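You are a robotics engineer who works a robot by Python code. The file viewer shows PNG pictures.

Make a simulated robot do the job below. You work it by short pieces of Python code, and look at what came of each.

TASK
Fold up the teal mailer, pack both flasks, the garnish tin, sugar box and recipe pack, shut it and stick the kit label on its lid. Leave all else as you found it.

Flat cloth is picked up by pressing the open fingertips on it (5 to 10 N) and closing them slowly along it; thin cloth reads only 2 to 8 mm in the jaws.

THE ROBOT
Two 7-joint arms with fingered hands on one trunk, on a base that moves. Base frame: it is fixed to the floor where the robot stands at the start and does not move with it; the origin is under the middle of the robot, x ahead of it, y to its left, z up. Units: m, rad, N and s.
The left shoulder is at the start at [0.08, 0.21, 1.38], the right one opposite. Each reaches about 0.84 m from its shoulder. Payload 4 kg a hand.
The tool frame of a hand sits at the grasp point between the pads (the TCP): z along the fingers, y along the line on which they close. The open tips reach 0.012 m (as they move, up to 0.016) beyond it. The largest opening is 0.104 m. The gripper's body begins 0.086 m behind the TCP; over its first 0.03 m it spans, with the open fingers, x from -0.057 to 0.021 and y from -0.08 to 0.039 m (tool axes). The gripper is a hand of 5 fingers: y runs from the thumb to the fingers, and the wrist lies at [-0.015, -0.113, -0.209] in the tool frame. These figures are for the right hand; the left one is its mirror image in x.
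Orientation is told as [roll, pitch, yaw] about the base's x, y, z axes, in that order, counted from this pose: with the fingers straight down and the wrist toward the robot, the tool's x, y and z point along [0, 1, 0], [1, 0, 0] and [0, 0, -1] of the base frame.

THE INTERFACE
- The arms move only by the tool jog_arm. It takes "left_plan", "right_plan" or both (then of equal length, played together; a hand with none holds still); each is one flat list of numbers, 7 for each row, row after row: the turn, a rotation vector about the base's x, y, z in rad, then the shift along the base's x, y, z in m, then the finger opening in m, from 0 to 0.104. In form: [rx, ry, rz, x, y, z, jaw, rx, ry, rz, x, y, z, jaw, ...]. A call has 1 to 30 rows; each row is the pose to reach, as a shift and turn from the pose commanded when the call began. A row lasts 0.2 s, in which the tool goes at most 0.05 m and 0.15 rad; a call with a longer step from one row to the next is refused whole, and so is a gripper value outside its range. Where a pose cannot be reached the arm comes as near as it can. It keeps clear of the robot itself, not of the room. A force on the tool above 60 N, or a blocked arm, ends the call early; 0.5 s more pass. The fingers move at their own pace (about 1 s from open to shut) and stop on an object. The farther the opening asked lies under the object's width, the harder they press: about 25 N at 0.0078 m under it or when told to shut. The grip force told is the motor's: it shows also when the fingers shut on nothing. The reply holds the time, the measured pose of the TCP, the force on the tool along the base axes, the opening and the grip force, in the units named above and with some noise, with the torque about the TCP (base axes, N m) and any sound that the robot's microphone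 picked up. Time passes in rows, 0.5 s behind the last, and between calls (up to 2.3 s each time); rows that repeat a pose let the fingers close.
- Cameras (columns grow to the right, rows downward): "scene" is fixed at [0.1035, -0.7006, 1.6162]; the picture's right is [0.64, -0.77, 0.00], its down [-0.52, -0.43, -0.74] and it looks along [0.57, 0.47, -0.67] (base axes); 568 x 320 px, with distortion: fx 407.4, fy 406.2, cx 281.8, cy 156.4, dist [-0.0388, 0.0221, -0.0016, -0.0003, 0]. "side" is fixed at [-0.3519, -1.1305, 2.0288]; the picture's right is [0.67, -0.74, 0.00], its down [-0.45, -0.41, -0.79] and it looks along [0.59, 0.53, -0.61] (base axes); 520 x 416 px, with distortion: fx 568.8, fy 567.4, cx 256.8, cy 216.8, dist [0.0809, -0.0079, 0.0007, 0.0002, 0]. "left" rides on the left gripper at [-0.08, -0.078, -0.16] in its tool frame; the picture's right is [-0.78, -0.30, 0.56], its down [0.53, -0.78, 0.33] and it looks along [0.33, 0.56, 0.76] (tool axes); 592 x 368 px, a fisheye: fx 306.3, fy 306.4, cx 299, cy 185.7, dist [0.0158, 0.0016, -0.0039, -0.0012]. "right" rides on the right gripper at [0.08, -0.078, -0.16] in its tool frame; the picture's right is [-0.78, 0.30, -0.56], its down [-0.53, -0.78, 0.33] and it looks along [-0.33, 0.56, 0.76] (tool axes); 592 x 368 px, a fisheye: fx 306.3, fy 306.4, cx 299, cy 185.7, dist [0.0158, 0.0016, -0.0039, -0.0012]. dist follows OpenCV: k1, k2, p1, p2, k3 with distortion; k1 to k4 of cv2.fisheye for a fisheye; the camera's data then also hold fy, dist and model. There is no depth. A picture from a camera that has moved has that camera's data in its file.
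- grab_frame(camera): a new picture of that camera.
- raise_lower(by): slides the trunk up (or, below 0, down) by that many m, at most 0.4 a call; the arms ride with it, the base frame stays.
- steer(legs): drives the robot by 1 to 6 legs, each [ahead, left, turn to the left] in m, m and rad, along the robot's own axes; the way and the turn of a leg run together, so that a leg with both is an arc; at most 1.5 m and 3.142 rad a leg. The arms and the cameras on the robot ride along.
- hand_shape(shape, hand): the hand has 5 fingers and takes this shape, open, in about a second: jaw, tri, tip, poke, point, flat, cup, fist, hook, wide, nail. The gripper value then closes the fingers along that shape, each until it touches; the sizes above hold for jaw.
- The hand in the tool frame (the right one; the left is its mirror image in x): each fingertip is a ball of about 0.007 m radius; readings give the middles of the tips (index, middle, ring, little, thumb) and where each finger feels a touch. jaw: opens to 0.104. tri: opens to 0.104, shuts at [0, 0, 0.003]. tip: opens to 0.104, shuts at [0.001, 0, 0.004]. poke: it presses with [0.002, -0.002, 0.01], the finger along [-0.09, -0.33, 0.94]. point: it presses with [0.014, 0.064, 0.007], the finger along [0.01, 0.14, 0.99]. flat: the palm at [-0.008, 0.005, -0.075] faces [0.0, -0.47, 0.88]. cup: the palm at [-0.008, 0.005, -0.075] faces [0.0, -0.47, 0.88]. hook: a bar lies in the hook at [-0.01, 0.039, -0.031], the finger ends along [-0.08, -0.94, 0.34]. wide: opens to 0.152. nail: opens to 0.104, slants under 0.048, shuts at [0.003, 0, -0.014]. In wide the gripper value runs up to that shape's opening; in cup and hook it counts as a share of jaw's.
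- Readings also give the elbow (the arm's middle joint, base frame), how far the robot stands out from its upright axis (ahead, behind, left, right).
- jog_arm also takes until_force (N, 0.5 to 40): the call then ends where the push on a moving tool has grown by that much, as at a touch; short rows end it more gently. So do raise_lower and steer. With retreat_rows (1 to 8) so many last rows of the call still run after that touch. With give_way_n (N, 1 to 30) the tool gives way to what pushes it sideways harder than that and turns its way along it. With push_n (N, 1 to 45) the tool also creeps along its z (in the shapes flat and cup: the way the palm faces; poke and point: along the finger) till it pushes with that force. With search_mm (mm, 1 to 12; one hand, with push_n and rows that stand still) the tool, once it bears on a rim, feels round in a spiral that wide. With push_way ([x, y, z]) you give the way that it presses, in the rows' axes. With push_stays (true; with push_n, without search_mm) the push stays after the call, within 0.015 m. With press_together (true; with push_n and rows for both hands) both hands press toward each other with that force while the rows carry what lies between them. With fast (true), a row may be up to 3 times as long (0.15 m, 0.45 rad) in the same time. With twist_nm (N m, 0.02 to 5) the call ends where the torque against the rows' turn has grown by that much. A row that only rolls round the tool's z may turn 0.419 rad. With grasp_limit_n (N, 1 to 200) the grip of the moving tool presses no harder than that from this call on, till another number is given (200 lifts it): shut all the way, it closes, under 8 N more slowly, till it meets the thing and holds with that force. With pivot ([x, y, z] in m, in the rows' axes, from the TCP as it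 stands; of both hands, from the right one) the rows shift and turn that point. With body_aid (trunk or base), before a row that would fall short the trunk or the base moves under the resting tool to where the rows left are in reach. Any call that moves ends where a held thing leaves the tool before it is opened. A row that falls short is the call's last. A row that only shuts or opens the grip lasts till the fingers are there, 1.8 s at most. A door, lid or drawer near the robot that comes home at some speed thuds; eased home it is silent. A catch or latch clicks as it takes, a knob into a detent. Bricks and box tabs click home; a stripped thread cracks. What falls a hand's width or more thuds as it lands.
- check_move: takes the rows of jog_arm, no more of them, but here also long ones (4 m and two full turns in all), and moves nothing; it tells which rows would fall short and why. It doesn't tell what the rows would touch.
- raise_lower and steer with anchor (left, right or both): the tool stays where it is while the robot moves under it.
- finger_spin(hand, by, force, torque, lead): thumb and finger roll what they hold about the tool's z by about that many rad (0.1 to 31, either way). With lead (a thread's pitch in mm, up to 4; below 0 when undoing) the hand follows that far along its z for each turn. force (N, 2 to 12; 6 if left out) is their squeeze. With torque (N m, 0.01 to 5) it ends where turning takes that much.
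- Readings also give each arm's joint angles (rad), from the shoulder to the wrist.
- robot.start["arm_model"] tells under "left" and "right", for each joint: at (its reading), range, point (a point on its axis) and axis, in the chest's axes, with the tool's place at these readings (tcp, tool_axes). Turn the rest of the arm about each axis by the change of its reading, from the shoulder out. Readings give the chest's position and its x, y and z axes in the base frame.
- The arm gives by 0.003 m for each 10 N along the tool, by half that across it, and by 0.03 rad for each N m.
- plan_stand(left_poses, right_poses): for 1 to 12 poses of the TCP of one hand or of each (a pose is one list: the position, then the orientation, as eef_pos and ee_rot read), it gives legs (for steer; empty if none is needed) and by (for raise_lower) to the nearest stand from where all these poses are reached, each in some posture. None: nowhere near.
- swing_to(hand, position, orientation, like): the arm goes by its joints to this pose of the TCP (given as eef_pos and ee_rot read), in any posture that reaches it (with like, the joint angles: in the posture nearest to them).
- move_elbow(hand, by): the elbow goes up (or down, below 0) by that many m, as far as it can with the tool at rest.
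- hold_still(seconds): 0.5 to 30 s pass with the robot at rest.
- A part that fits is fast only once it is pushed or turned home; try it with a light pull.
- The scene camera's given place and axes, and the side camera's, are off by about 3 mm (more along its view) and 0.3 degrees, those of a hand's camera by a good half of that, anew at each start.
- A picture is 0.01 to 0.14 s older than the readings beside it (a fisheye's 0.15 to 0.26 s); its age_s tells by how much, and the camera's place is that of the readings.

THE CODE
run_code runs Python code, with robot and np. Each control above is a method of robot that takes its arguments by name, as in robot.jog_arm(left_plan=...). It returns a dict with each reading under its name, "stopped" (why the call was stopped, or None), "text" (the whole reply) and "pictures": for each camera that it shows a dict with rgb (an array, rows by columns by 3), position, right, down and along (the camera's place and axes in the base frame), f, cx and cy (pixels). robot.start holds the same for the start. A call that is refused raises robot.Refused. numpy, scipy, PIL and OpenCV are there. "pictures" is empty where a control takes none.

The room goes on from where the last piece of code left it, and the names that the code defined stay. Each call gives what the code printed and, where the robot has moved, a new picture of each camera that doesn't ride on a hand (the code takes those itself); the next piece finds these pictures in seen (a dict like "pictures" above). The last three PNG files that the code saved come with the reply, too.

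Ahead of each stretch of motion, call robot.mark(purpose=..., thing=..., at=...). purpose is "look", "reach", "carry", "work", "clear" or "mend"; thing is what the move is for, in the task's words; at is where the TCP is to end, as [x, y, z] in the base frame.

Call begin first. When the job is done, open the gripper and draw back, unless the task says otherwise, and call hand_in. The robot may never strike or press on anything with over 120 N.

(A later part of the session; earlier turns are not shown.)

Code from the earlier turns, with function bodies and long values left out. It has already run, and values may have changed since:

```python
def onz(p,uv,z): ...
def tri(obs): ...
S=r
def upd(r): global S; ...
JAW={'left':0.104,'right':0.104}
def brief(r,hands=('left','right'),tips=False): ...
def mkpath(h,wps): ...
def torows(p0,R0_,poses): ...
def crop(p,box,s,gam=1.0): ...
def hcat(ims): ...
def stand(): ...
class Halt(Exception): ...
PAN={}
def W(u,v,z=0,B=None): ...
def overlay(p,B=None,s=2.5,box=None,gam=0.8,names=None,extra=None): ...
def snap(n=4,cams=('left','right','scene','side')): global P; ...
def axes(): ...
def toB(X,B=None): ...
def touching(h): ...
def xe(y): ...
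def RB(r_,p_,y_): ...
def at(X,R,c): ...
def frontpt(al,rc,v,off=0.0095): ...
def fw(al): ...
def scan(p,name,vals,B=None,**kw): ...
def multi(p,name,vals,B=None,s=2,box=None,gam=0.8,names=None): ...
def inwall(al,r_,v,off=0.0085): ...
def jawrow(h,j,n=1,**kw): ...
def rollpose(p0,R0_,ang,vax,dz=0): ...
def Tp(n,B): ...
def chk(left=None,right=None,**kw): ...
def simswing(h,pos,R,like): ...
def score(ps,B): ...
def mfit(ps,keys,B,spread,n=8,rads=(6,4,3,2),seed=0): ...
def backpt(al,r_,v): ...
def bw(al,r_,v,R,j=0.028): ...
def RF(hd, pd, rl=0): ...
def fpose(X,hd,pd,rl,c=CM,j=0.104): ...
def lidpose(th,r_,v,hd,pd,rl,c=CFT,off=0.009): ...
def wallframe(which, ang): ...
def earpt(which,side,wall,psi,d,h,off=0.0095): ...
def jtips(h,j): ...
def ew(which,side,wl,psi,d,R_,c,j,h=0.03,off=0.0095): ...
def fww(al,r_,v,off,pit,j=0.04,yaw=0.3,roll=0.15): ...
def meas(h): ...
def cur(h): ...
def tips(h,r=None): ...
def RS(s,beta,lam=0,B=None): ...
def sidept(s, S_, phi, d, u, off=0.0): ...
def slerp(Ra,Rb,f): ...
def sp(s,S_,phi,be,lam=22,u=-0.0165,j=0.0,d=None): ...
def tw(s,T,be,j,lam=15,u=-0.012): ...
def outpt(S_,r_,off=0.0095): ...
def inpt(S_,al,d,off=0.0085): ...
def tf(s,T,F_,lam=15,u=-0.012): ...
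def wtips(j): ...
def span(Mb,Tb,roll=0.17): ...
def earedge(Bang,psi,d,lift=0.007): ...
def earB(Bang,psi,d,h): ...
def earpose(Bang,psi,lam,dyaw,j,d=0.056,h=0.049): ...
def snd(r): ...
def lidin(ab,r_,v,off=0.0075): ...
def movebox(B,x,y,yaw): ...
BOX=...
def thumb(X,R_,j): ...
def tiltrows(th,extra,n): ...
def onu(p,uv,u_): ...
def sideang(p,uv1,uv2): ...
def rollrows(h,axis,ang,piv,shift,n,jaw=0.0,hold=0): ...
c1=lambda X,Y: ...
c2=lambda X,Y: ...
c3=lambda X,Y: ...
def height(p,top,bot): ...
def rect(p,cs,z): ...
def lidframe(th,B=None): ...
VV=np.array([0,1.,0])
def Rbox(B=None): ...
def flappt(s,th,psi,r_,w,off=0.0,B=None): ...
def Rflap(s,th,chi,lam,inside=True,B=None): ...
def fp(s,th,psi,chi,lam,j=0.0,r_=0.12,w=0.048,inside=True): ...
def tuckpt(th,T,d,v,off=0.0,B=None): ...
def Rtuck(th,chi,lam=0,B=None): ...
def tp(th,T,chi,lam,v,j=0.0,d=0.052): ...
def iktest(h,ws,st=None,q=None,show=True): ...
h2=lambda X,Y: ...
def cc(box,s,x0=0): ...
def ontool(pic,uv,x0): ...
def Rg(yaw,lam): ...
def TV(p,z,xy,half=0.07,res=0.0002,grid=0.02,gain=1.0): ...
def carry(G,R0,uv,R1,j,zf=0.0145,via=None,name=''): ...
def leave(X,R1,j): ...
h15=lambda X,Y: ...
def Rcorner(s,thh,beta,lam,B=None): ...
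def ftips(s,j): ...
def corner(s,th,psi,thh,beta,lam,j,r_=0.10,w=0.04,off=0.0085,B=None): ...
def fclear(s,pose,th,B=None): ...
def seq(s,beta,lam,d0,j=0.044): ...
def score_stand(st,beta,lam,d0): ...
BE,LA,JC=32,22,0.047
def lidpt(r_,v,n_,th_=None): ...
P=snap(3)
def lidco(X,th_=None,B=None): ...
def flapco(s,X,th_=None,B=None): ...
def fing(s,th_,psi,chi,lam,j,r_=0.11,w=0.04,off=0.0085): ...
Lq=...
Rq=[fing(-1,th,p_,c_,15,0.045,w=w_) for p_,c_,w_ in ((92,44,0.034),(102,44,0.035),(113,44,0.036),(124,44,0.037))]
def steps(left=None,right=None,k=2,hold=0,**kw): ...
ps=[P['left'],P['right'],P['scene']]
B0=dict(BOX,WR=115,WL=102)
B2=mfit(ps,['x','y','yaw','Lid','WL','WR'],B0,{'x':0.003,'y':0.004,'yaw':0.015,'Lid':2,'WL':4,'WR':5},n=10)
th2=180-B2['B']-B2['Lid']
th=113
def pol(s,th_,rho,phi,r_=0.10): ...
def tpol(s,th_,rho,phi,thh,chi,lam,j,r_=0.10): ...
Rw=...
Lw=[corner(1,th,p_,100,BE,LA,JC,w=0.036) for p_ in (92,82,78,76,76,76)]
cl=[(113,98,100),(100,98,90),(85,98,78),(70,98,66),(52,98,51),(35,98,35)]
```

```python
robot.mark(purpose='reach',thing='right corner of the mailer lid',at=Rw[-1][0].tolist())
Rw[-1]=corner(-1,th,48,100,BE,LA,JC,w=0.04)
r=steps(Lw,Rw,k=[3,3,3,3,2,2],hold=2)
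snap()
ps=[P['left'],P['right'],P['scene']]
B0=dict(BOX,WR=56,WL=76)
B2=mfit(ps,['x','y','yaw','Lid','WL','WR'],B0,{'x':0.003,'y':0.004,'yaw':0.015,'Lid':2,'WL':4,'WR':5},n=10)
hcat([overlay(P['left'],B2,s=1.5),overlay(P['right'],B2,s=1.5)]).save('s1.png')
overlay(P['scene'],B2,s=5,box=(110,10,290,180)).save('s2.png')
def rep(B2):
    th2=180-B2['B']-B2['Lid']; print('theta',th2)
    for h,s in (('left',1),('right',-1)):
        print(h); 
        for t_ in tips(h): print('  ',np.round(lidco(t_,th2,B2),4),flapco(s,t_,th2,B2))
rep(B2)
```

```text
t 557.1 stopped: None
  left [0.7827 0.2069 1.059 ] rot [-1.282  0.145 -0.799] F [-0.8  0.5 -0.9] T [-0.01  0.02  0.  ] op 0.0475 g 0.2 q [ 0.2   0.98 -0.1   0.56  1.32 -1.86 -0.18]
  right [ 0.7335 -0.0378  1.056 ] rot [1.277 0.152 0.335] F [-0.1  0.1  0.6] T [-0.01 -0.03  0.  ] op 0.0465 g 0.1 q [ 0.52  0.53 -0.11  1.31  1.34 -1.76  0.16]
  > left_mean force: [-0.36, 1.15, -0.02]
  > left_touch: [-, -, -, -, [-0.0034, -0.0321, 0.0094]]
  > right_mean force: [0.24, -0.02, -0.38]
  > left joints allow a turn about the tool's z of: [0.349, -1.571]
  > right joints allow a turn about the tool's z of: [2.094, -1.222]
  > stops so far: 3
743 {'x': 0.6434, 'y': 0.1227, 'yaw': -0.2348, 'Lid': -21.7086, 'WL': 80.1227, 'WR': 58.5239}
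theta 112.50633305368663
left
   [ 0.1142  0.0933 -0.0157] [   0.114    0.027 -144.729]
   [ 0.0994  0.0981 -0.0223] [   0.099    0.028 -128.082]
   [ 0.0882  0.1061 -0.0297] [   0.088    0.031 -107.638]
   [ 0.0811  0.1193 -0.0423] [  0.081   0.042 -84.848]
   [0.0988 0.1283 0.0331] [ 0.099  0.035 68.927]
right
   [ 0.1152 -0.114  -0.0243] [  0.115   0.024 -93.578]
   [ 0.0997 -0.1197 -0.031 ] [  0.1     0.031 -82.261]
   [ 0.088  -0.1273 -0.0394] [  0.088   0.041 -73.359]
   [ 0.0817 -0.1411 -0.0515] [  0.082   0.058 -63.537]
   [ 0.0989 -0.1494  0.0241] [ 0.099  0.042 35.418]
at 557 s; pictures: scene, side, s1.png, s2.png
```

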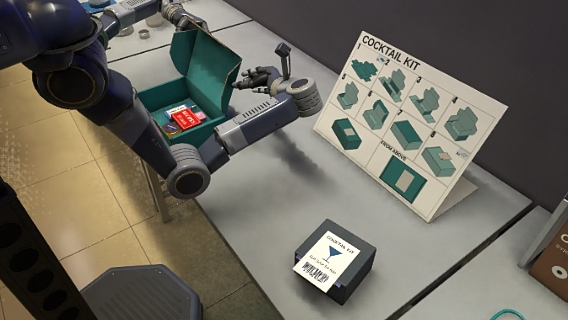

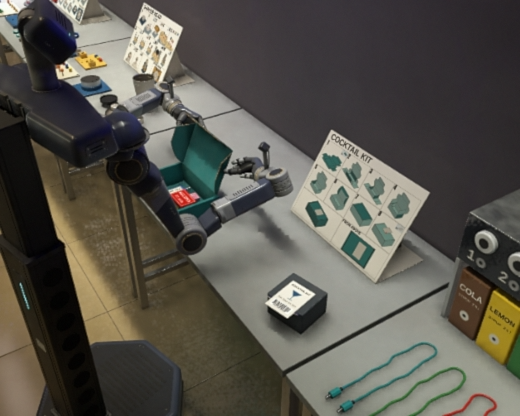

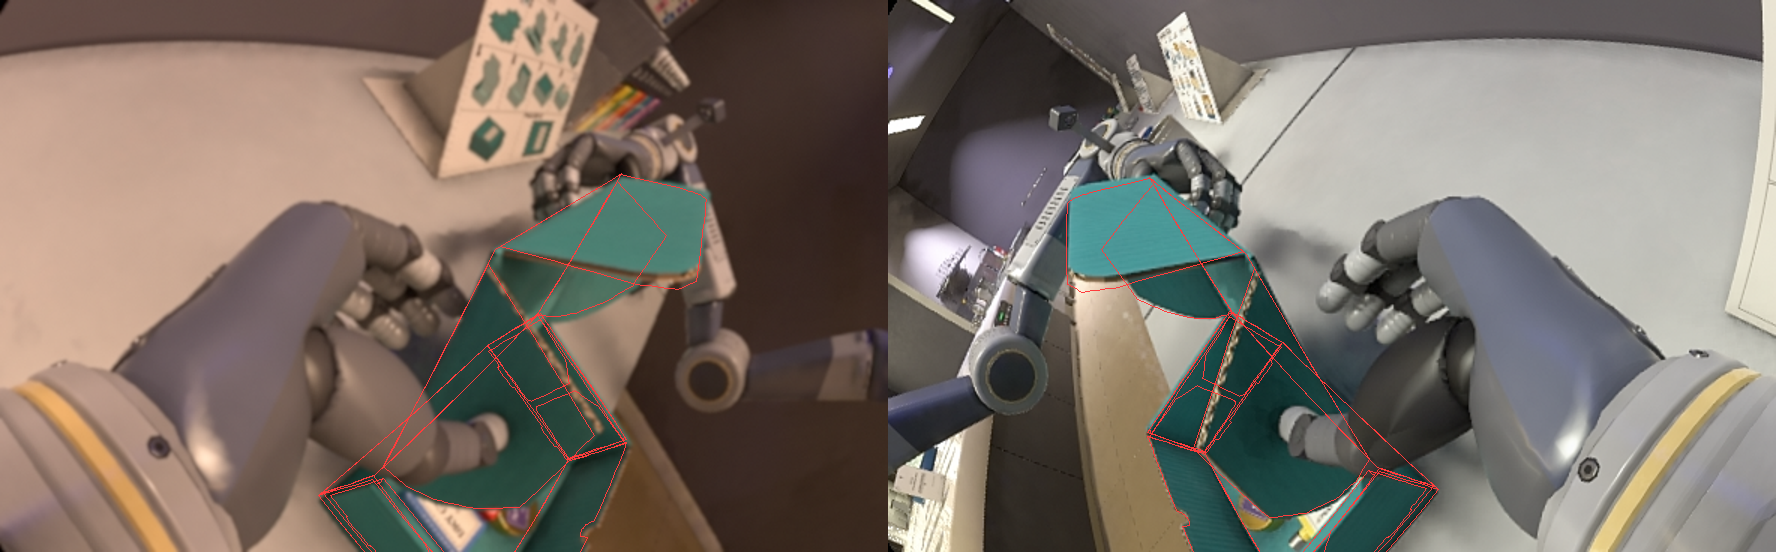

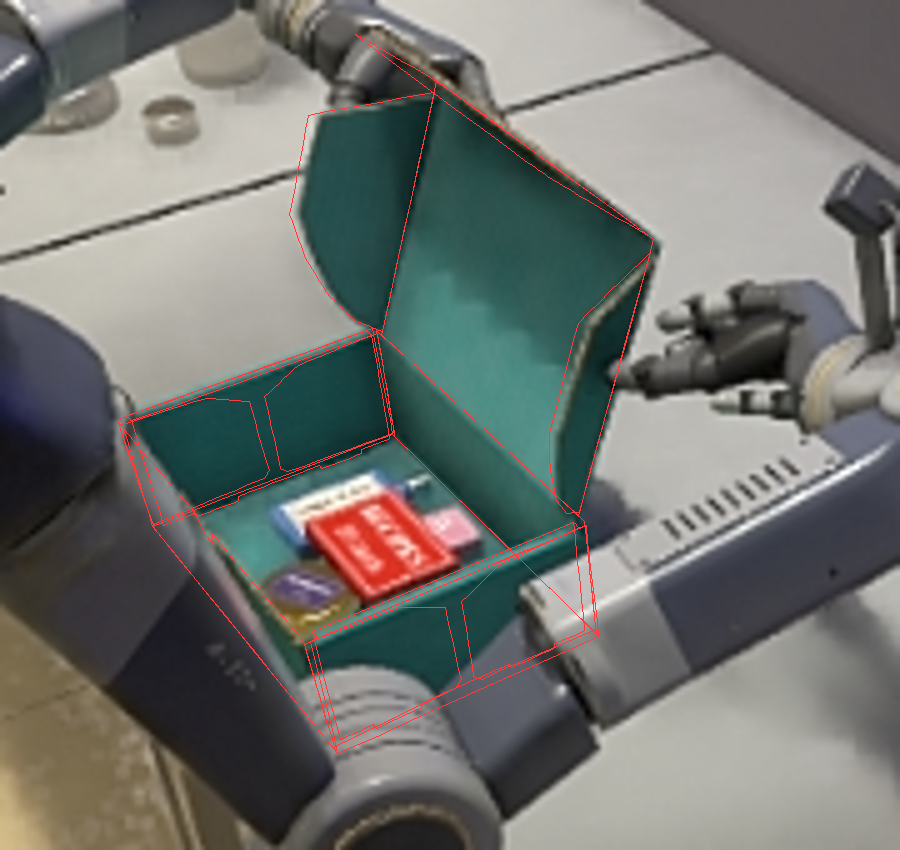

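```python
BOX.update(B2); ex,ey,ez=axes(); th=112.5
seq=[(112.5,83,72,100),(112,90,88,100),(108,97,97,97),(98,99,99,89),(86,99,99,79),(74,99,99,69)]
Lw=[corner(1,t_,pl_,h_,BE,LA,JC,w=0.037) for t_,pl_,pr_,h_ in seq]
Rw=[corner(-1,t_,pr_,h_,BE,LA,JC,w=0.037) for t_,pl_,pr_,h_ in seq]
for q_,a_,b_ in zip(seq,Lw,Rw): print(q_,a_[0],b_[0],np.array(fclear(1,a_,q_[0]))[:2,2],np.array(fclear(-1,b_,q_[0]))[:2,2])
robot.mark(purpose='work',thing='mailer lid with its side flaps',at=Rw[-1][0].tolist())
r=steps(Lw,Rw,k=[3,2,2,2,3,3],hold=2)
snap()
ps=[P['left'],P['right'],P['scene']]
B0=dict(BOX,WR=99,WL=99,Lid=180-BOX['B']-76)
B2=mfit(ps,['x','y','yaw','Lid','WL','WR'],B0,{'x':0.004,'y':0.004,'yaw':0.015,'Lid':3,'WL':4,'WR':5},n=12)
hcat([overlay(P['left'],B2,s=1.5),overlay(P['right'],B2,s=1.5)]).save('s1.png')
overlay(P['scene'],B2,s=5,box=(110,10,290,180)).save('s2.png')
rep(B2)
```

```text
(112.5, 83, 72, 100) [0.7816 0.2069 1.0614] [ 0.7298 -0.0221  1.0603] [0.0046 0.0115] [0.0077 0.0146]
(112, 90, 88, 100) [0.7785 0.2031 1.062 ] [ 0.7275 -0.0115  1.0619] [0.0034 0.0102] [0.0037 0.0105]
(108, 97, 97, 97) [0.7696 0.2005 1.0636] [ 0.7207 -0.0039  1.0636] [0.0029 0.0094] [0.0029 0.0094]
(98, 99, 99, 89) [0.7513 0.2035 1.0651] [0.703  0.0017 1.0651] [0.0033 0.0093] [0.0033 0.0093]
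(86, 99, 99, 79) [0.73   0.2086 1.0628] [0.6817 0.0068 1.0628] [0.0037 0.0092] [0.0037 0.0092]
(74, 99, 99, 69) [0.7098 0.2135 1.056 ] [0.6616 0.0116 1.056 ] [0.0041 0.009 ] [0.0041 0.009 ]
t 560.8 stopped: None
  left [0.7094 0.2132 1.0567] rot [-0.991 -0.305 -0.821] F [1.6 1.4 0.5] T [-0.01 -0.02  0.  ] op 0.0466 g 0.2 q [ 0.26  0.59 -0.02  1.21  1.4  -1.86 -0.43]
  right [0.6614 0.01   1.056 ] rot [ 0.984 -0.309  0.361] F [-1.4 -2.   1.7] T [-0.04  0.03  0.05] op 0.0475 g 0.0 q [ 0.51  0.16 -0.09  1.79  1.35 -1.62 -0.24]
  > left_mean force: [1.48, 1.41, 0.34]
  > left_touch: [[-0.0076, 0.026, 0.0065], -, -, -, [-0.0014, -0.0265, 0.0084]]
  > right_mean force: [-0.79, -1.6, 0.76]
  > right_touch: [-, -, -, -, [0.0018, -0.0275, 0.0074]]
  > left joints allow a turn about the tool's z of: [0.873, -2.967]
  > right joints allow a turn about the tool's z of: [3.491, -2.618]
  > stops so far: 3
682 {'x': 0.6398, 'y': 0.1261, 'yaw': -0.2465, 'Lid': 12.9649, 'WL': 99.7746, 'WR': 98.4407}
theta 77.83284169923603
left
   [ 0.1099  0.0807 -0.0091] [   0.11     0.036 -165.416]
   [ 0.0947  0.0856 -0.0145] [   0.095    0.033 -154.195]
   [ 0.083   0.0938 -0.0209] [   0.083    0.03  -136.09 ]
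   [ 0.0751  0.1072 -0.0328] [   0.075    0.034 -104.205]
   [0.0973 0.1155 0.0422] [ 0.097  0.042 89.967]
right
   [ 0.1095 -0.086  -0.0103] [   0.109    0.031 -160.741]
   [ 0.0936 -0.0915 -0.0161] [   0.094    0.029 -146.117]
   [ 0.0813 -0.0988 -0.0239] [   0.081    0.029 -124.917]
   [ 0.0741 -0.1125 -0.0358] [  0.074   0.036 -94.818]
   [ 0.0959 -0.1222  0.0393] [ 0.096  0.04  80.312]
at 561 s; pictures: scene, side, s1.png, s2.png
```

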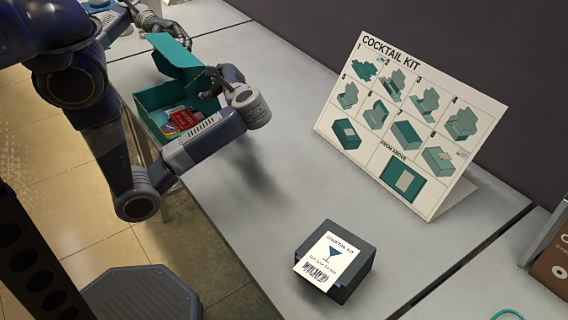

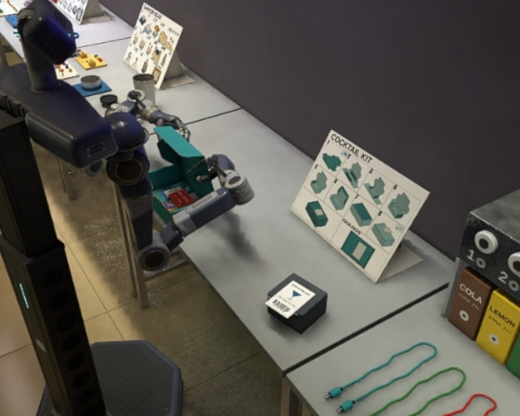

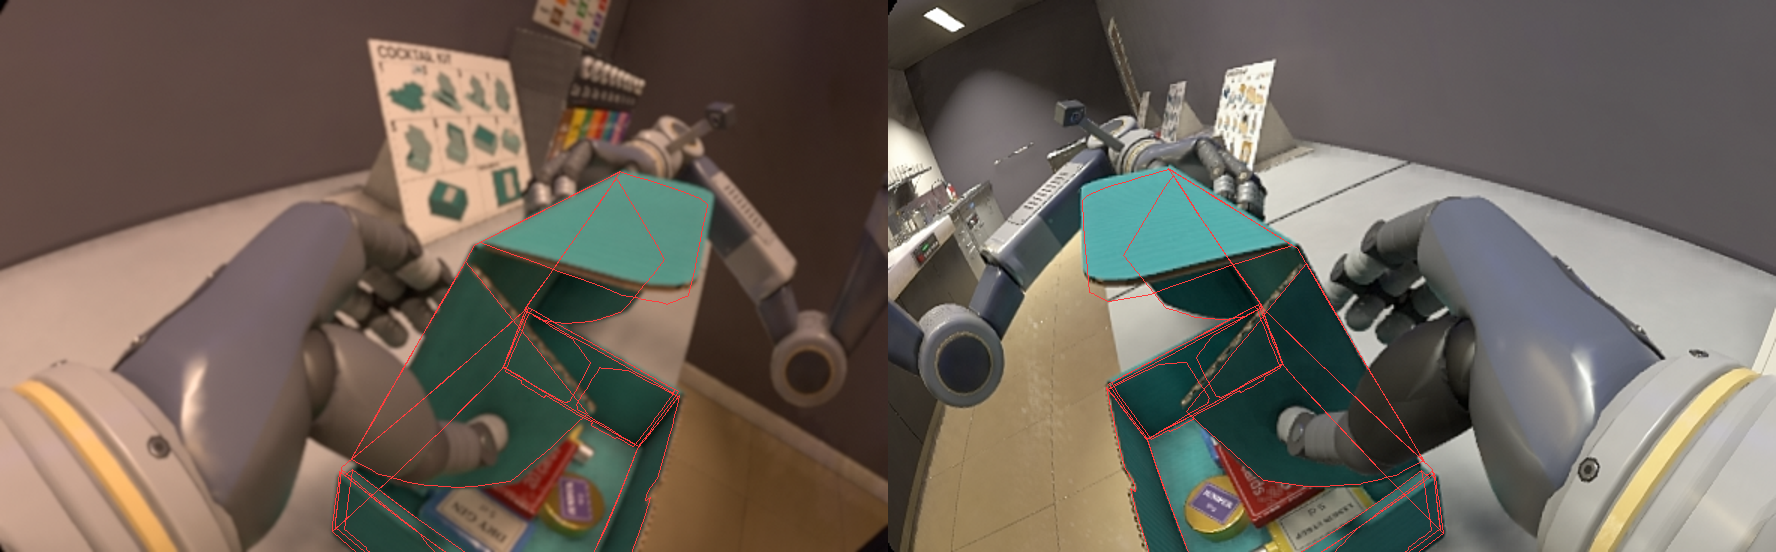

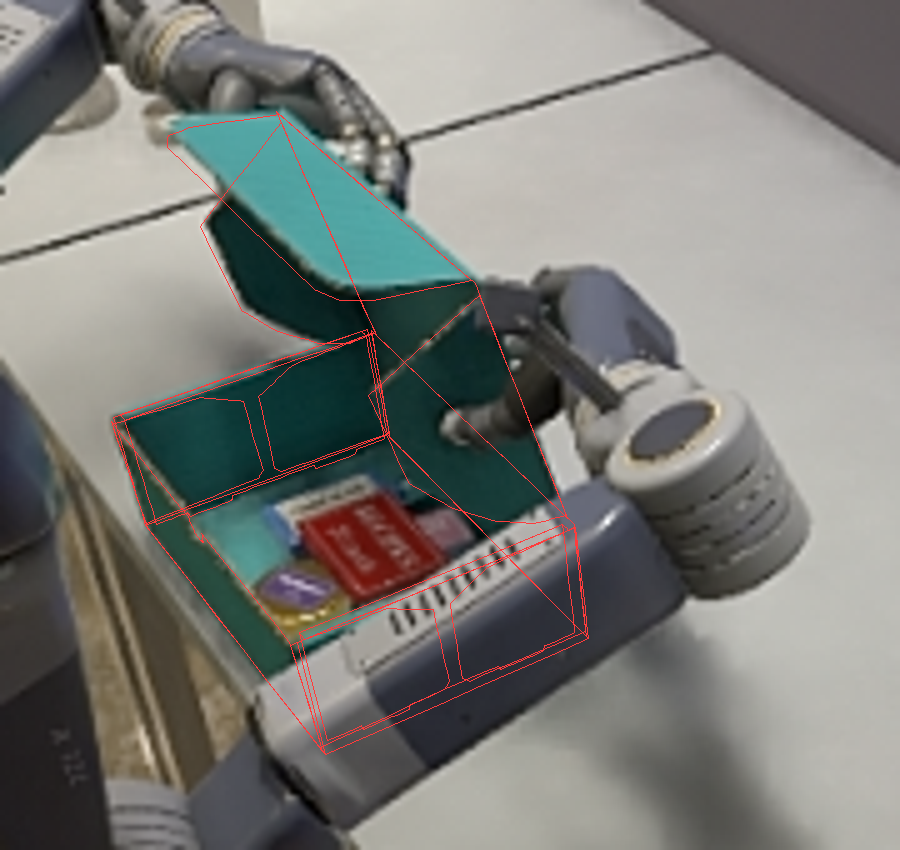

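```python
BOX.update(B2); ex,ey,ez=axes(); th=77.8
seq=[(68,99,62),(58,98,54),(48,97,46),(38,96,37)]
Lw=[corner(1,t_,p_,h_,BE,LA,JC,r_=0.098,w=0.0405) for t_,p_,h_ in seq]
Rw=[corner(-1,t_,p_,h_,BE,LA,JC,r_=0.098,w=0.0405) for t_,p_,h_ in seq]
wr=lambda s,p_: p_[0]+p_[1]@np.array([0.015*s,-0.113,-0.209])
for q_,a_,b_ in zip(seq,Lw,Rw): print(q_,a_[0],b_[0],np.array(fclear(1,a_,q_[0]))[:2,2],wr(1,a_),wr(-1,b_))
print(S['right_elbow'],S['left_elbow'])
robot.mark(purpose='work',thing='mailer lid with its side flaps',at=Rw[-1][0].tolist())
r=steps(Lw,Rw,k=[3,3,3,3],hold=2,until_force=7)
snap()
ps=[P['left'],P['right'],P['scene']]
B0=dict(BOX,WR=97,WL=97,Lid=180-BOX['B']-39,T=63)
B2=mfit(ps,['x','y','yaw','Lid','WL','WR','T'],B0,{'x':0.004,'y':0.004,'yaw':0.015,'Lid':3,'WL':3,'WR':3,'T':3},n=12)
hcat([overlay(P['left'],B2,s=1.5),overlay(P['right'],B2,s=1.5)]).save('s1.png')
overlay(P['scene'],B2,s=5,box=(110,10,290,180)).save('s2.png')
rep(B2)
```

```text
(68, 99, 62) [0.695  0.2186 1.0488] [0.6446 0.0184 1.0488] [0.0004 0.0057] [0.73   0.446  1.1103] [ 0.5678 -0.1984  1.1103]
(58, 98, 54) [0.6815 0.2228 1.0379] [0.6307 0.0212 1.0379] [0.0008 0.0055] [0.7083 0.4521 1.0958] [ 0.5459 -0.1936  1.0958]
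(48, 97, 46) [0.6701 0.2264 1.0248] [0.619  0.0234 1.0248] [0.0012 0.0053] [0.6894 0.4576 1.078 ] [ 0.5266 -0.1895  1.078 ]
(38, 96, 37) [0.6608 0.2295 1.0103] [0.6093 0.0251 1.0103] [0.0013 0.0052] [0.6725 0.4626 1.0569] [ 0.5093 -0.1859  1.0569]
[0.3443, -0.0985, 0.992] [0.4655, 0.3727, 1.0328]
t 564.7 stopped: None
  left [0.6593 0.229  1.0107] rot [-0.57  -0.744 -1.053] F [ 0.7 -0.2  2.5] T [-0.04 -0.01  0.01] op 0.0466 g 0.1 q [ 0.32  0.32  0.04  1.37  1.5  -1.87 -1.06]
  right [0.6075 0.0255 1.012 ] rot [ 0.581 -0.743  0.553] F [ 0.3 -2.1  1. ] T [0.01 0.04 0.01] op 0.0461 g 0.0 q [ 0.55 -0.22 -0.04  1.91  1.47 -1.53 -1.04]
  > left_mean force: [0.63, 1.26, 1.85]
  > left_touch: [[-0.0072, 0.0255, 0.0078], -, -, -, [-0.0016, -0.0278, 0.007]]
  > right_mean force: [-0.18, -1.32, 0.56]
  > right_touch: [[0.0083, 0.0246, 0.0072], -, -, -, [0.0019, -0.0268, 0.0084]]
  > left joints allow a turn about the tool's z of: [1.92, -2.094]
  > right joints allow a turn about the tool's z of: [0.524, -2.793]
  > stops so far: 3
551 {'x': 0.6354, 'y': 0.1256, 'yaw': -0.26, 'Lid': 51.0021, 'WL': 95.2633, 'WR': 101.1533, 'T': 64.1752}
theta 39.79571047024638
left
   [ 0.1027  0.0856 -0.0078] [   0.103    0.031 -165.346]
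   [ 0.0874  0.0901 -0.0126] [   0.087    0.028 -153.677]
   [ 0.0752  0.0984 -0.0179] [   0.075    0.025 -133.727]
   [ 0.0663  0.1118 -0.0291] [  0.066   0.029 -97.225]
   [0.0958 0.1203 0.0434] [ 0.096  0.044 83.634]
right
   [ 0.1032 -0.0828 -0.01  ] [   0.103    0.034 -162.915]
   [ 0.0867 -0.0883 -0.014 ] [   0.087    0.031 -152.816]
   [ 0.0736 -0.0956 -0.0203] [   0.074    0.028 -134.545]
   [ 0.0651 -0.1093 -0.0312] [   0.065    0.032 -101.336]
   [ 0.095  -0.1185  0.0411] [ 0.095  0.041 85.832]
at 565 s; pictures: scene, side, s1.png, s2.png
```

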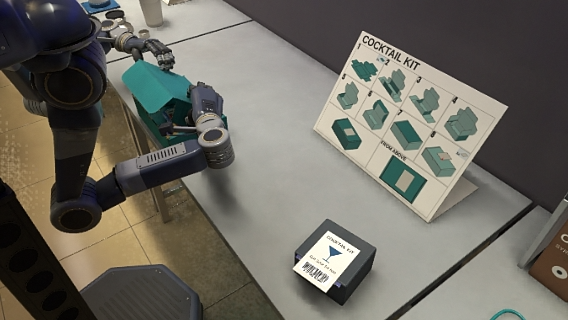

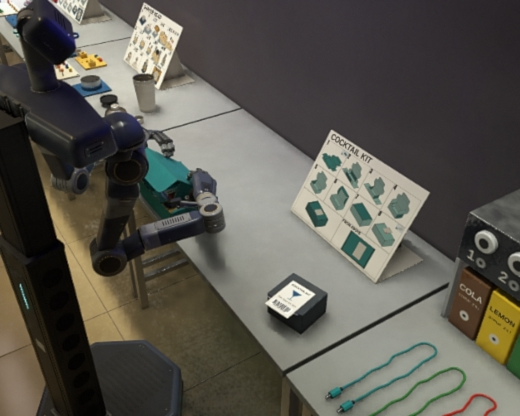

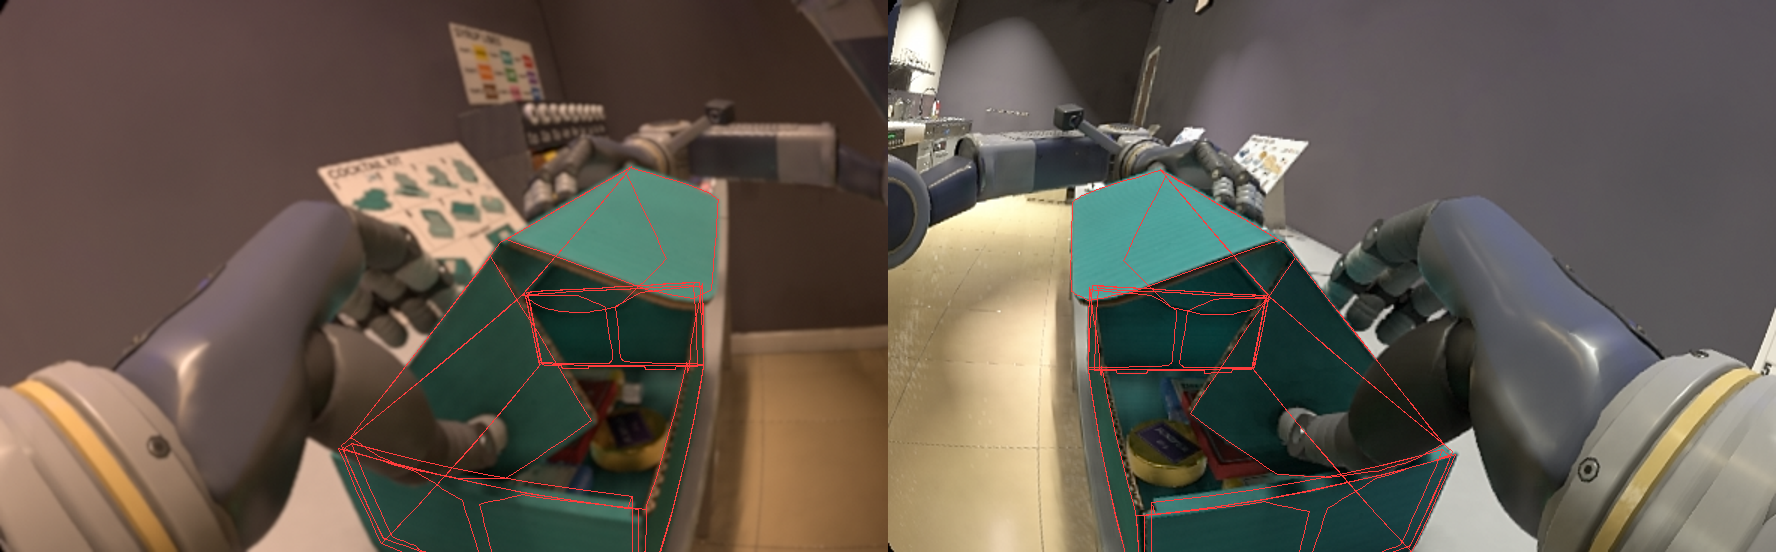

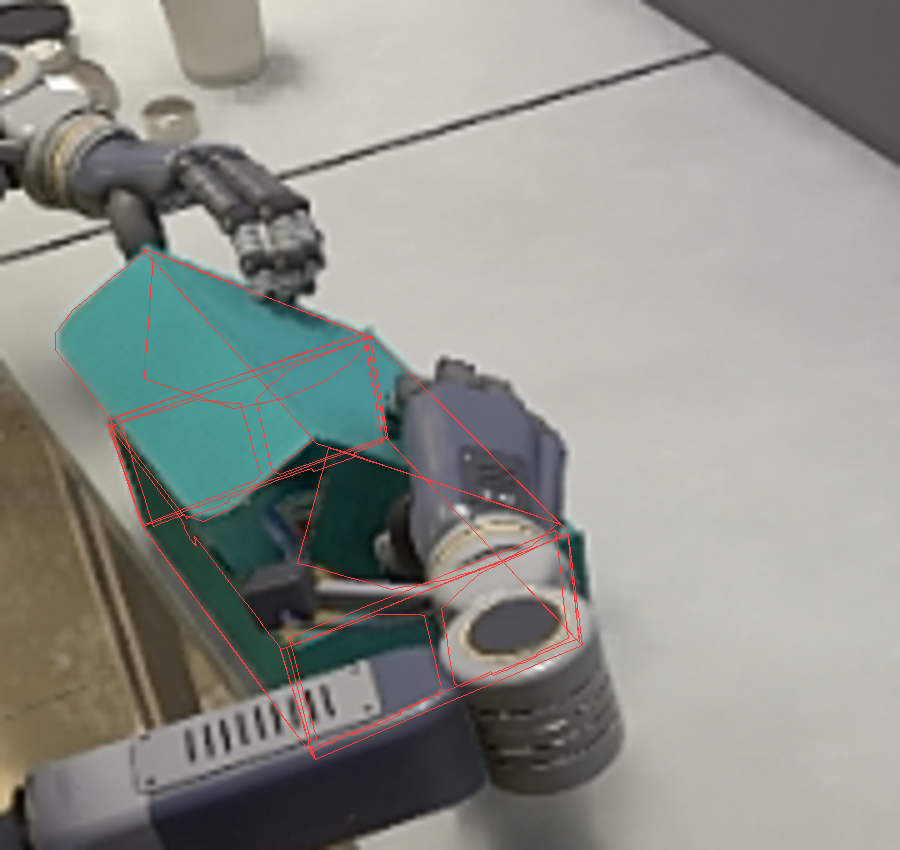

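```python
for pp,nm in (([P['left']],'L'),([P['right']],'R'),([P['scene']],'S'),(ps,'all')):
    print(nm); B3=mfit(pp,['x','y','yaw','Lid','T','F'],dict(B2,x=0.639,yaw=-0.255,Lid=52.5,WL=95,WR=97),{'x':0.003,'y':0.003,'yaw':0.012,'Lid':1.5,'T':2,'F':1},n=10)
hcat([overlay(P['left'],B3,s=3,box=(200,90,500,368)),overlay(P['right'],B3,s=3,box=(100,90,400,368))]).save('s1.png')
hcat([crop(P['left'],(200,90,500,368),3,0.6),crop(P['right'],(100,90,400,368),3,0.6)]).save('s2.png')
print(PAN['T'][3])
```

```text
L
190 {'x': 0.6357, 'y': 0.1313, 'yaw': -0.2447, 'Lid': 50.6516, 'T': 64.4505, 'F': 87.6498}
R
181 {'x': 0.6348, 'y': 0.1253, 'yaw': -0.2662, 'Lid': 50.652, 'T': 64.6328, 'F': 88.5649}
S
213 {'x': 0.6371, 'y': 0.1224, 'yaw': -0.2563, 'Lid': 50.4082, 'T': 62.8617, 'F': 88.3034}
all
541 {'x': 0.6355, 'y': 0.1259, 'yaw': -0.2575, 'Lid': 50.9935, 'T': 64.2486, 'F': 87.0055}
[[ 0.316  -0.1115  0.    ]
 [ 0.367  -0.1115  0.    ]
 [ 0.381  -0.1055  0.    ]
 [ 0.387  -0.0915  0.    ]
 [ 0.387   0.0915  0.    ]
 [ 0.381   0.1055  0.    ]
 [ 0.367   0.1115  0.    ]
 [ 0.316   0.1115  0.    ]]
at 565 s; pictures: s1.png, s2.png
```

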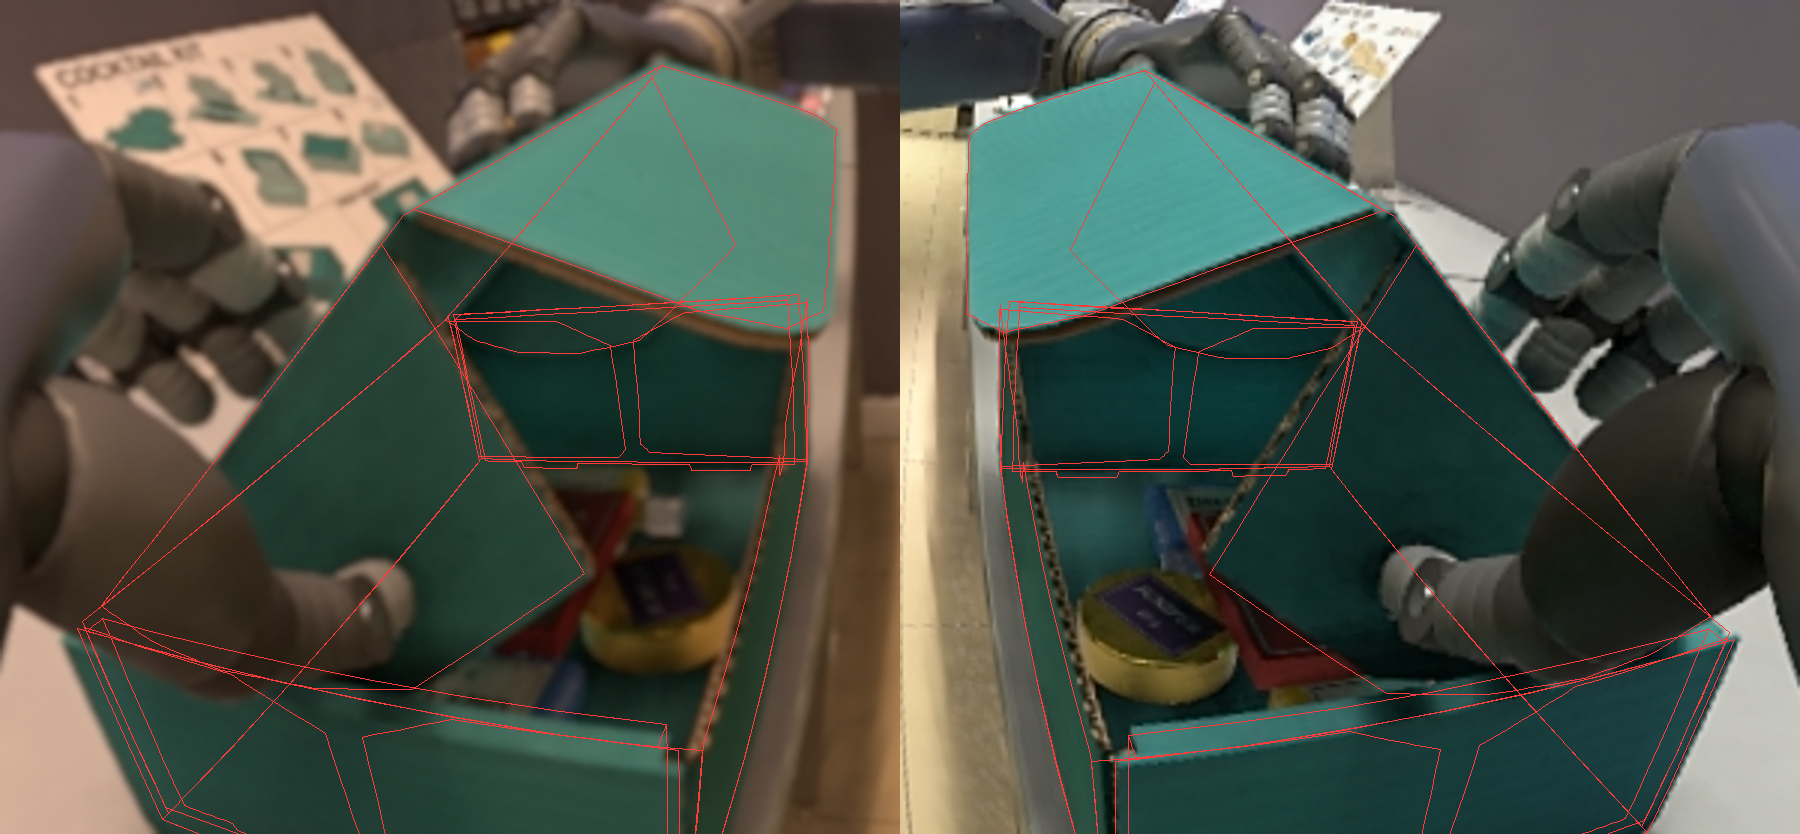

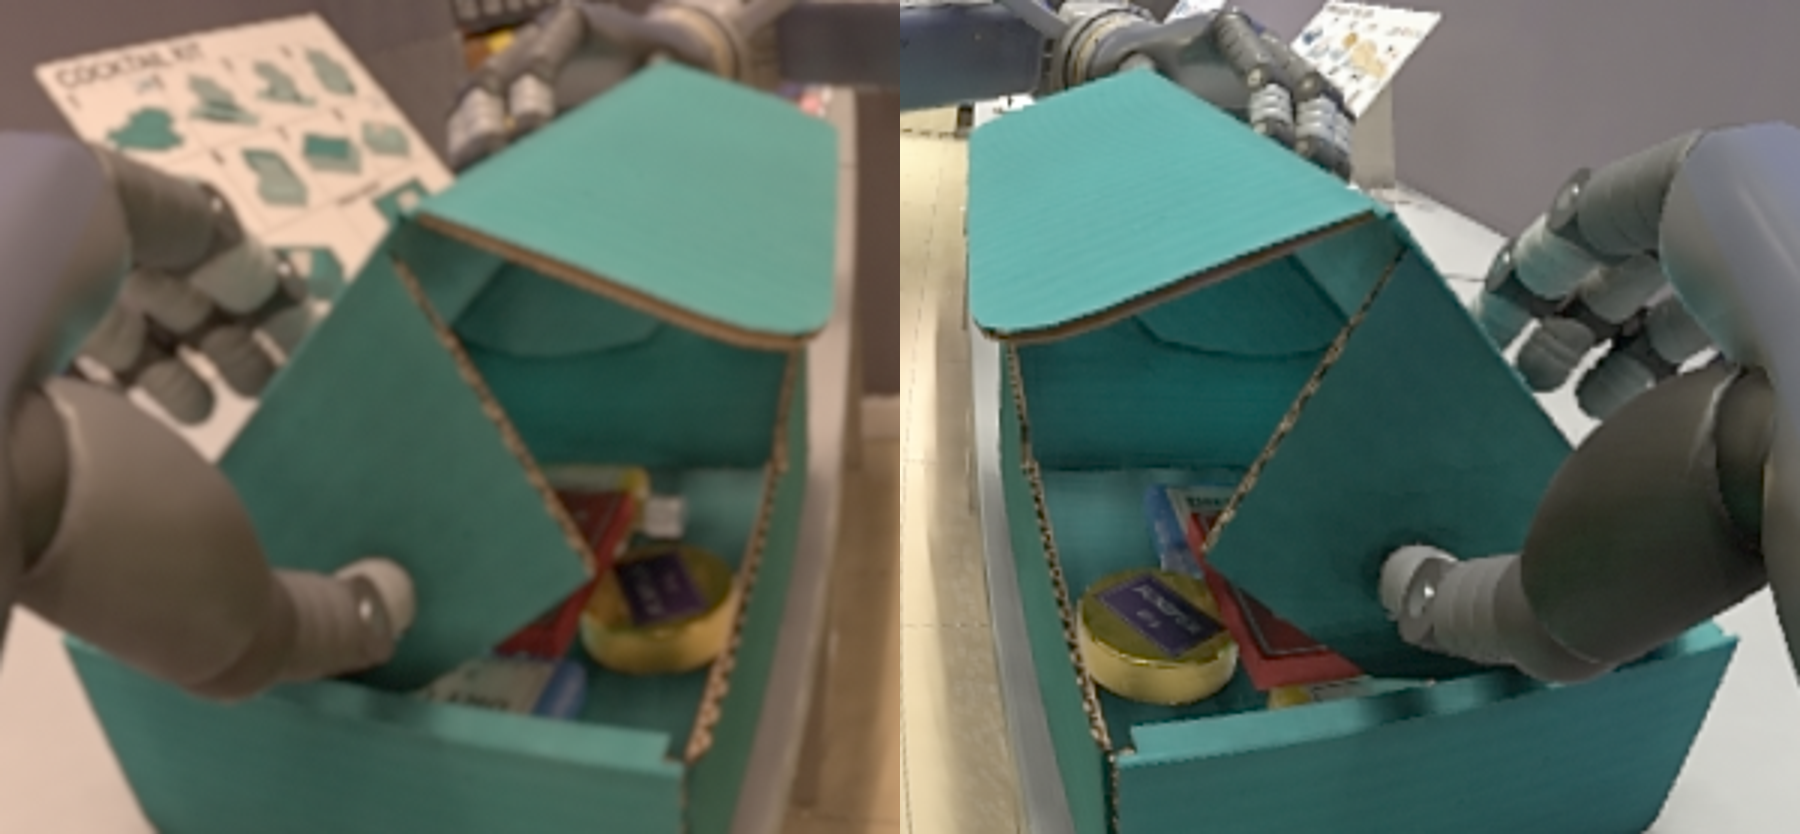

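```python
pl=lambda x,y:(200+x/3,90+y/3); pr=lambda x,y:(100+(x-900)/3,90+y/3)
try:
    X=tri([(P['left'],pl(662,597)),(P['right'],pr(1157,622))]); print(X)
except Exception as e: print(e)
BR=dict(B3,x=0.6348,y=0.1253,yaw=-0.2662)
for z in (0.899,0.902,0.905):
    print(z,[np.round(toB(onz(P['right'],pr(*q_),z),BR),4) for q_ in ((1078,615),(1238,630),(1157,568),(1157,673))])
hcat([crop(P['right'],(120,230,260,350),7,0.55),crop(P['left'],(350,220,490,340),7,0.55)]).save('s1.png')
```

```text
(array([0.5953, 0.1308, 0.8967]), [0.0015, 0.0015])
0.899 [array([[-0.0642, -0.0016,  0.016 ]]), array([[-0.013 , -0.0146,  0.016 ]]), array([[-0.0317,  0.0236,  0.016 ]]), array([[-0.0449, -0.0325,  0.016 ]])]
0.902 [array([[-0.0649, -0.0054,  0.019 ]]), array([[-0.0145, -0.0183,  0.019 ]]), array([[-0.0329,  0.0193,  0.019 ]]), array([[-0.0459, -0.0359,  0.019 ]])]
0.905 [array([[-0.0656, -0.0093,  0.022 ]]), array([[-0.016, -0.022,  0.022]]), array([[-0.0341,  0.015 ,  0.022 ]]), array([[-0.0469, -0.0393,  0.022 ]])]
at 565 s; pictures: s1.png
```

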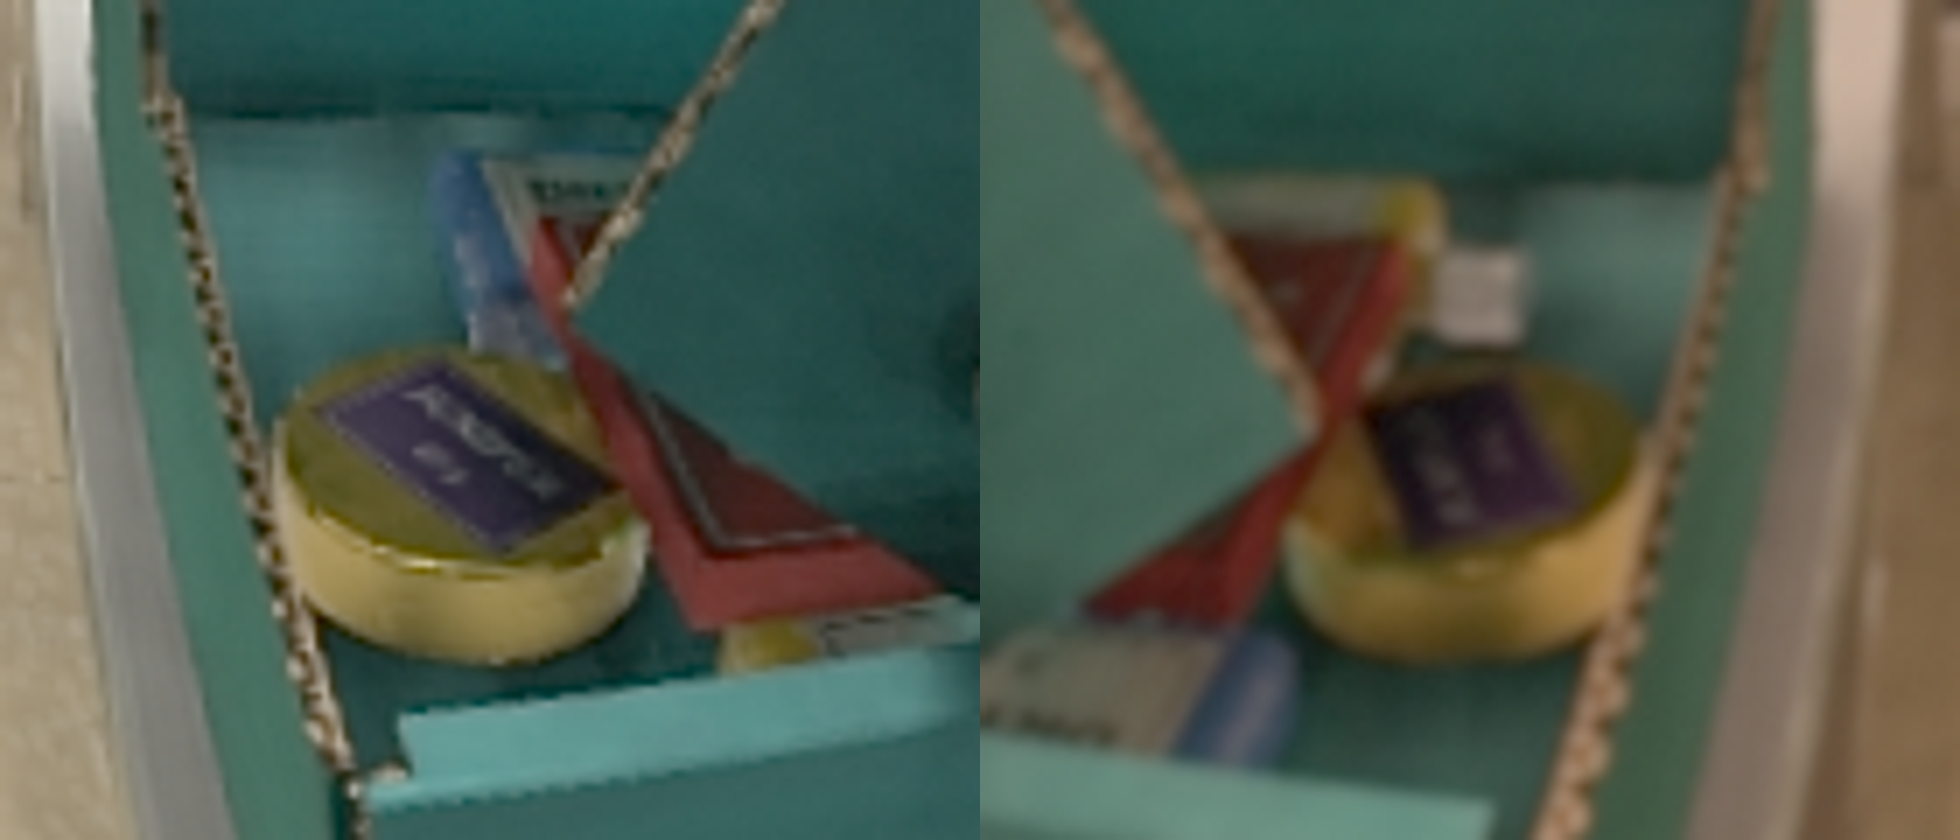

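```python
from scipy.optimize import least_squares
BOX.update(B3); BOX['F']=88; ex,ey,ez=axes(); th=39.8
BL=dict(BOX,x=0.6357,y=0.129,yaw=-0.25)
def lidp(r_,v,n_,th_,B=None):
    H,rh,nh=lidframe(th_,B); return W(*(H+rh*r_+VV*v+nh*n_),B)
def tuckpose(th_,T,d=0.047,v=0.085,rf=0.112,vf=0.058,nf=-0.0078,lam=24,B=BL,s=1):
    X=tuckpt(th_,T,d,s*v,0.0085,B); Y=lidp(rf,s*vf,nf,th_,B)
    def f(p_):
        q_=thumb(X,Rcorner(s,p_[0],p_[1],lam,B),p_[2]); return (q_[0]+q_[1]@ftips(s,p_[2])[2]-Y)*1000
    o=least_squares(f,[th_+35,32,0.05],x_scale=[10,10,0.01]).x
    return thumb(X,Rcorner(s,o[0],o[1],lam,B),o[2]),o
TS=[(40,56),(40,66),(38,80),(36,93),(33,106),(27,107),(22,104)]
for lam in (24,):
  for rf,vf in ((0.112,0.058),(0.105,0.058),(0.105,0.05)):
    print(lam,rf,vf); PS=[]
    for t_,T_ in TS:
        p_,o=tuckpose(t_,T_,rf=rf,vf=vf,lam=lam); PS.append(p_)
        print('  ',t_,T_,np.round(o,3),p_[0],np.array(fclear(1,p_,t_,BL))[:,2],np.array(fclear(1,p_,t_,BL))[:,0],wr(1,p_))
iktest('left',PS,stand(),np.array(S['left_joint angles']))
```

```text
24 0.112 0.058
   40 56 [86.35  26.334  0.073] [0.608  0.2059 1.0598] [ 0.0148  0.006  -0.0005 -0.0012] [0.139 0.126 0.112 0.102] [0.6463 0.4301 1.1301]
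   40 66 [80.744 27.218  0.071] [0.6075 0.206  1.0554] [ 0.012   0.0045 -0.0005  0.    ] [0.14  0.126 0.112 0.102] [0.6426 0.4313 1.1241]
   38 80 [70.583 28.948  0.065] [0.6048 0.2068 1.0448] [ 0.0075  0.0022 -0.0005  0.0019] [0.142 0.127 0.112 0.102] [0.6349 0.4335 1.1108]
   36 93 [60.581 31.214  0.059] [0.6038 0.2071 1.0349] [ 0.0027 -0.0002 -0.0005  0.0039] [0.143 0.127 0.112 0.102] [0.6306 0.4346 1.0997]
   33 106 [49.01  34.352  0.053] [0.603  0.2075 1.0233] [-0.0027 -0.0029 -0.0005  0.0062] [0.143 0.127 0.112 0.102] [0.6268 0.4351 1.0888]
   27 107 [42.32  34.639  0.052] [0.5975 0.2089 1.0088] [-0.0031 -0.0031 -0.0005  0.0064] [0.143 0.127 0.112 0.102] [0.6148 0.4381 1.0708]
   22 104 [39.375 33.799  0.054] [0.5929 0.21   0.9973] [-0.0018 -0.0024 -0.0005  0.0058] [0.143 0.127 0.112 0.102] [0.6052 0.4407 1.0547]
24 0.105 0.058
   40 56 [89.353 24.612  0.08 ] [0.6114 0.2049 1.0577] [ 0.0165  0.0069 -0.0005 -0.002 ] [0.13  0.118 0.105 0.095] [0.6465 0.4294 1.1288]
   40 66 [84.166 25.461  0.076] [0.6109 0.2051 1.0534] [ 0.014   0.0056 -0.0005 -0.001 ] [0.132 0.119 0.105 0.095] [0.6432 0.4306 1.1225]
   38 80 [74.665 27.117  0.071] [0.6085 0.2058 1.0431] [ 0.01    0.0035 -0.0005  0.0007] [0.134 0.12  0.105 0.095] [0.6363 0.4328 1.109 ]
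   36 93 [65.384 29.279  0.064] [0.6075 0.2061 1.0335] [ 0.0057  0.0014 -0.0005  0.0025] [0.135 0.12  0.105 0.095] [0.633  0.434  1.0975]
   33 106 [54.687 32.27   0.057] [0.6068 0.2064 1.0225] [ 0.0009 -0.0011 -0.0005  0.0047] [0.136 0.12  0.105 0.095] [0.6306 0.4345 1.0862]
   27 107 [48.073 32.543  0.056] [0.6014 0.2078 1.0084] [ 0.0005 -0.0013 -0.0005  0.0048] [0.136 0.12  0.105 0.095] [0.6191 0.4374 1.0686]
   22 104 [44.905 31.743  0.058] [0.5968 0.2089 0.9972] [ 0.0017 -0.0007 -0.0005  0.0043] [0.136 0.12  0.105 0.095] [0.6092 0.4401 1.0529]
24 0.105 0.05
   40 56 [89.353 28.836  0.082] [0.6101 0.2013 1.0577] [ 0.0158  0.0065 -0.0005 -0.0012] [0.131 0.119 0.105 0.094] [0.6617 0.4225 1.1289]
   40 66 [84.166 29.792  0.079] [0.6097 0.2014 1.0533] [ 0.0132  0.0051 -0.0005 -0.0001] [0.133 0.119 0.105 0.094] [0.6587 0.4233 1.1243]
   38 80 [74.665 31.645  0.074] [0.6072 0.2021 1.043 ] [ 0.009   0.003  -0.0005  0.0017] [0.135 0.12  0.105 0.094] [0.6518 0.4251 1.1136]
   36 93 [65.384 34.043  0.067] [0.6063 0.2025 1.0334] [ 0.0047  0.0008 -0.0005  0.0037] [0.136 0.12  0.105 0.094] [0.6483 0.4256 1.1052]
   33 106 [54.687 37.317  0.06 ] [0.6056 0.2028 1.0223] [-0.0002 -0.0017 -0.0005  0.0059] [0.137 0.121 0.105 0.094] [0.6448 0.4252 1.0976]
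   27 107 [48.073 37.614  0.06 ] [0.6002 0.2042 1.0082] [-0.0006 -0.0019 -0.0005  0.0061] [0.137 0.121 0.105 0.094] [0.6319 0.4284 1.0818]
   22 104 [44.905 36.744  0.061] [0.5957 0.2053 0.997 ] [ 0.0006 -0.0013 -0.0005  0.0055] [0.136 0.121 0.105 0.094] [0.6212 0.4315 1.0667]
[0.61  0.201 1.058] [ 0.25  0.33 -0.01  1.6   1.36 -1.96 -0.  ] 0.0 0.0 [0.4  0.36 1.  ]
[0.61  0.201 1.053] [ 0.26  0.32 -0.01  1.61  1.36 -1.95 -0.1 ] 0.0 0.0 [0.39 0.36 1.  ]
[0.607 0.202 1.043] [ 0.26  0.28 -0.    1.61  1.38 -1.93 -0.29] 0.0 0.0 [0.38 0.35 1.  ]
[0.606 0.202 1.033] [ 0.27  0.26 -0.    1.6   1.39 -1.92 -0.48] 0.0 0.0 [0.38 0.35 1.  ]
[0.606 0.203 1.022] [ 0.27  0.24 -0.    1.6   1.4  -1.91 -0.69] 0.0 0.0 [0.37 0.35 1.  ]
[0.6   0.204 1.008] [ 0.28  0.19  0.    1.61  1.41 -1.9  -0.85] 0.0 0.0 [0.36 0.35 0.99]
[0.596 0.205 0.997] [ 0.29  0.15  0.01  1.6   1.42 -1.89 -0.94] 0.0 0.0 [0.34 0.34 0.99]
at 565 s; pictures: none, as the robot has not moved
```

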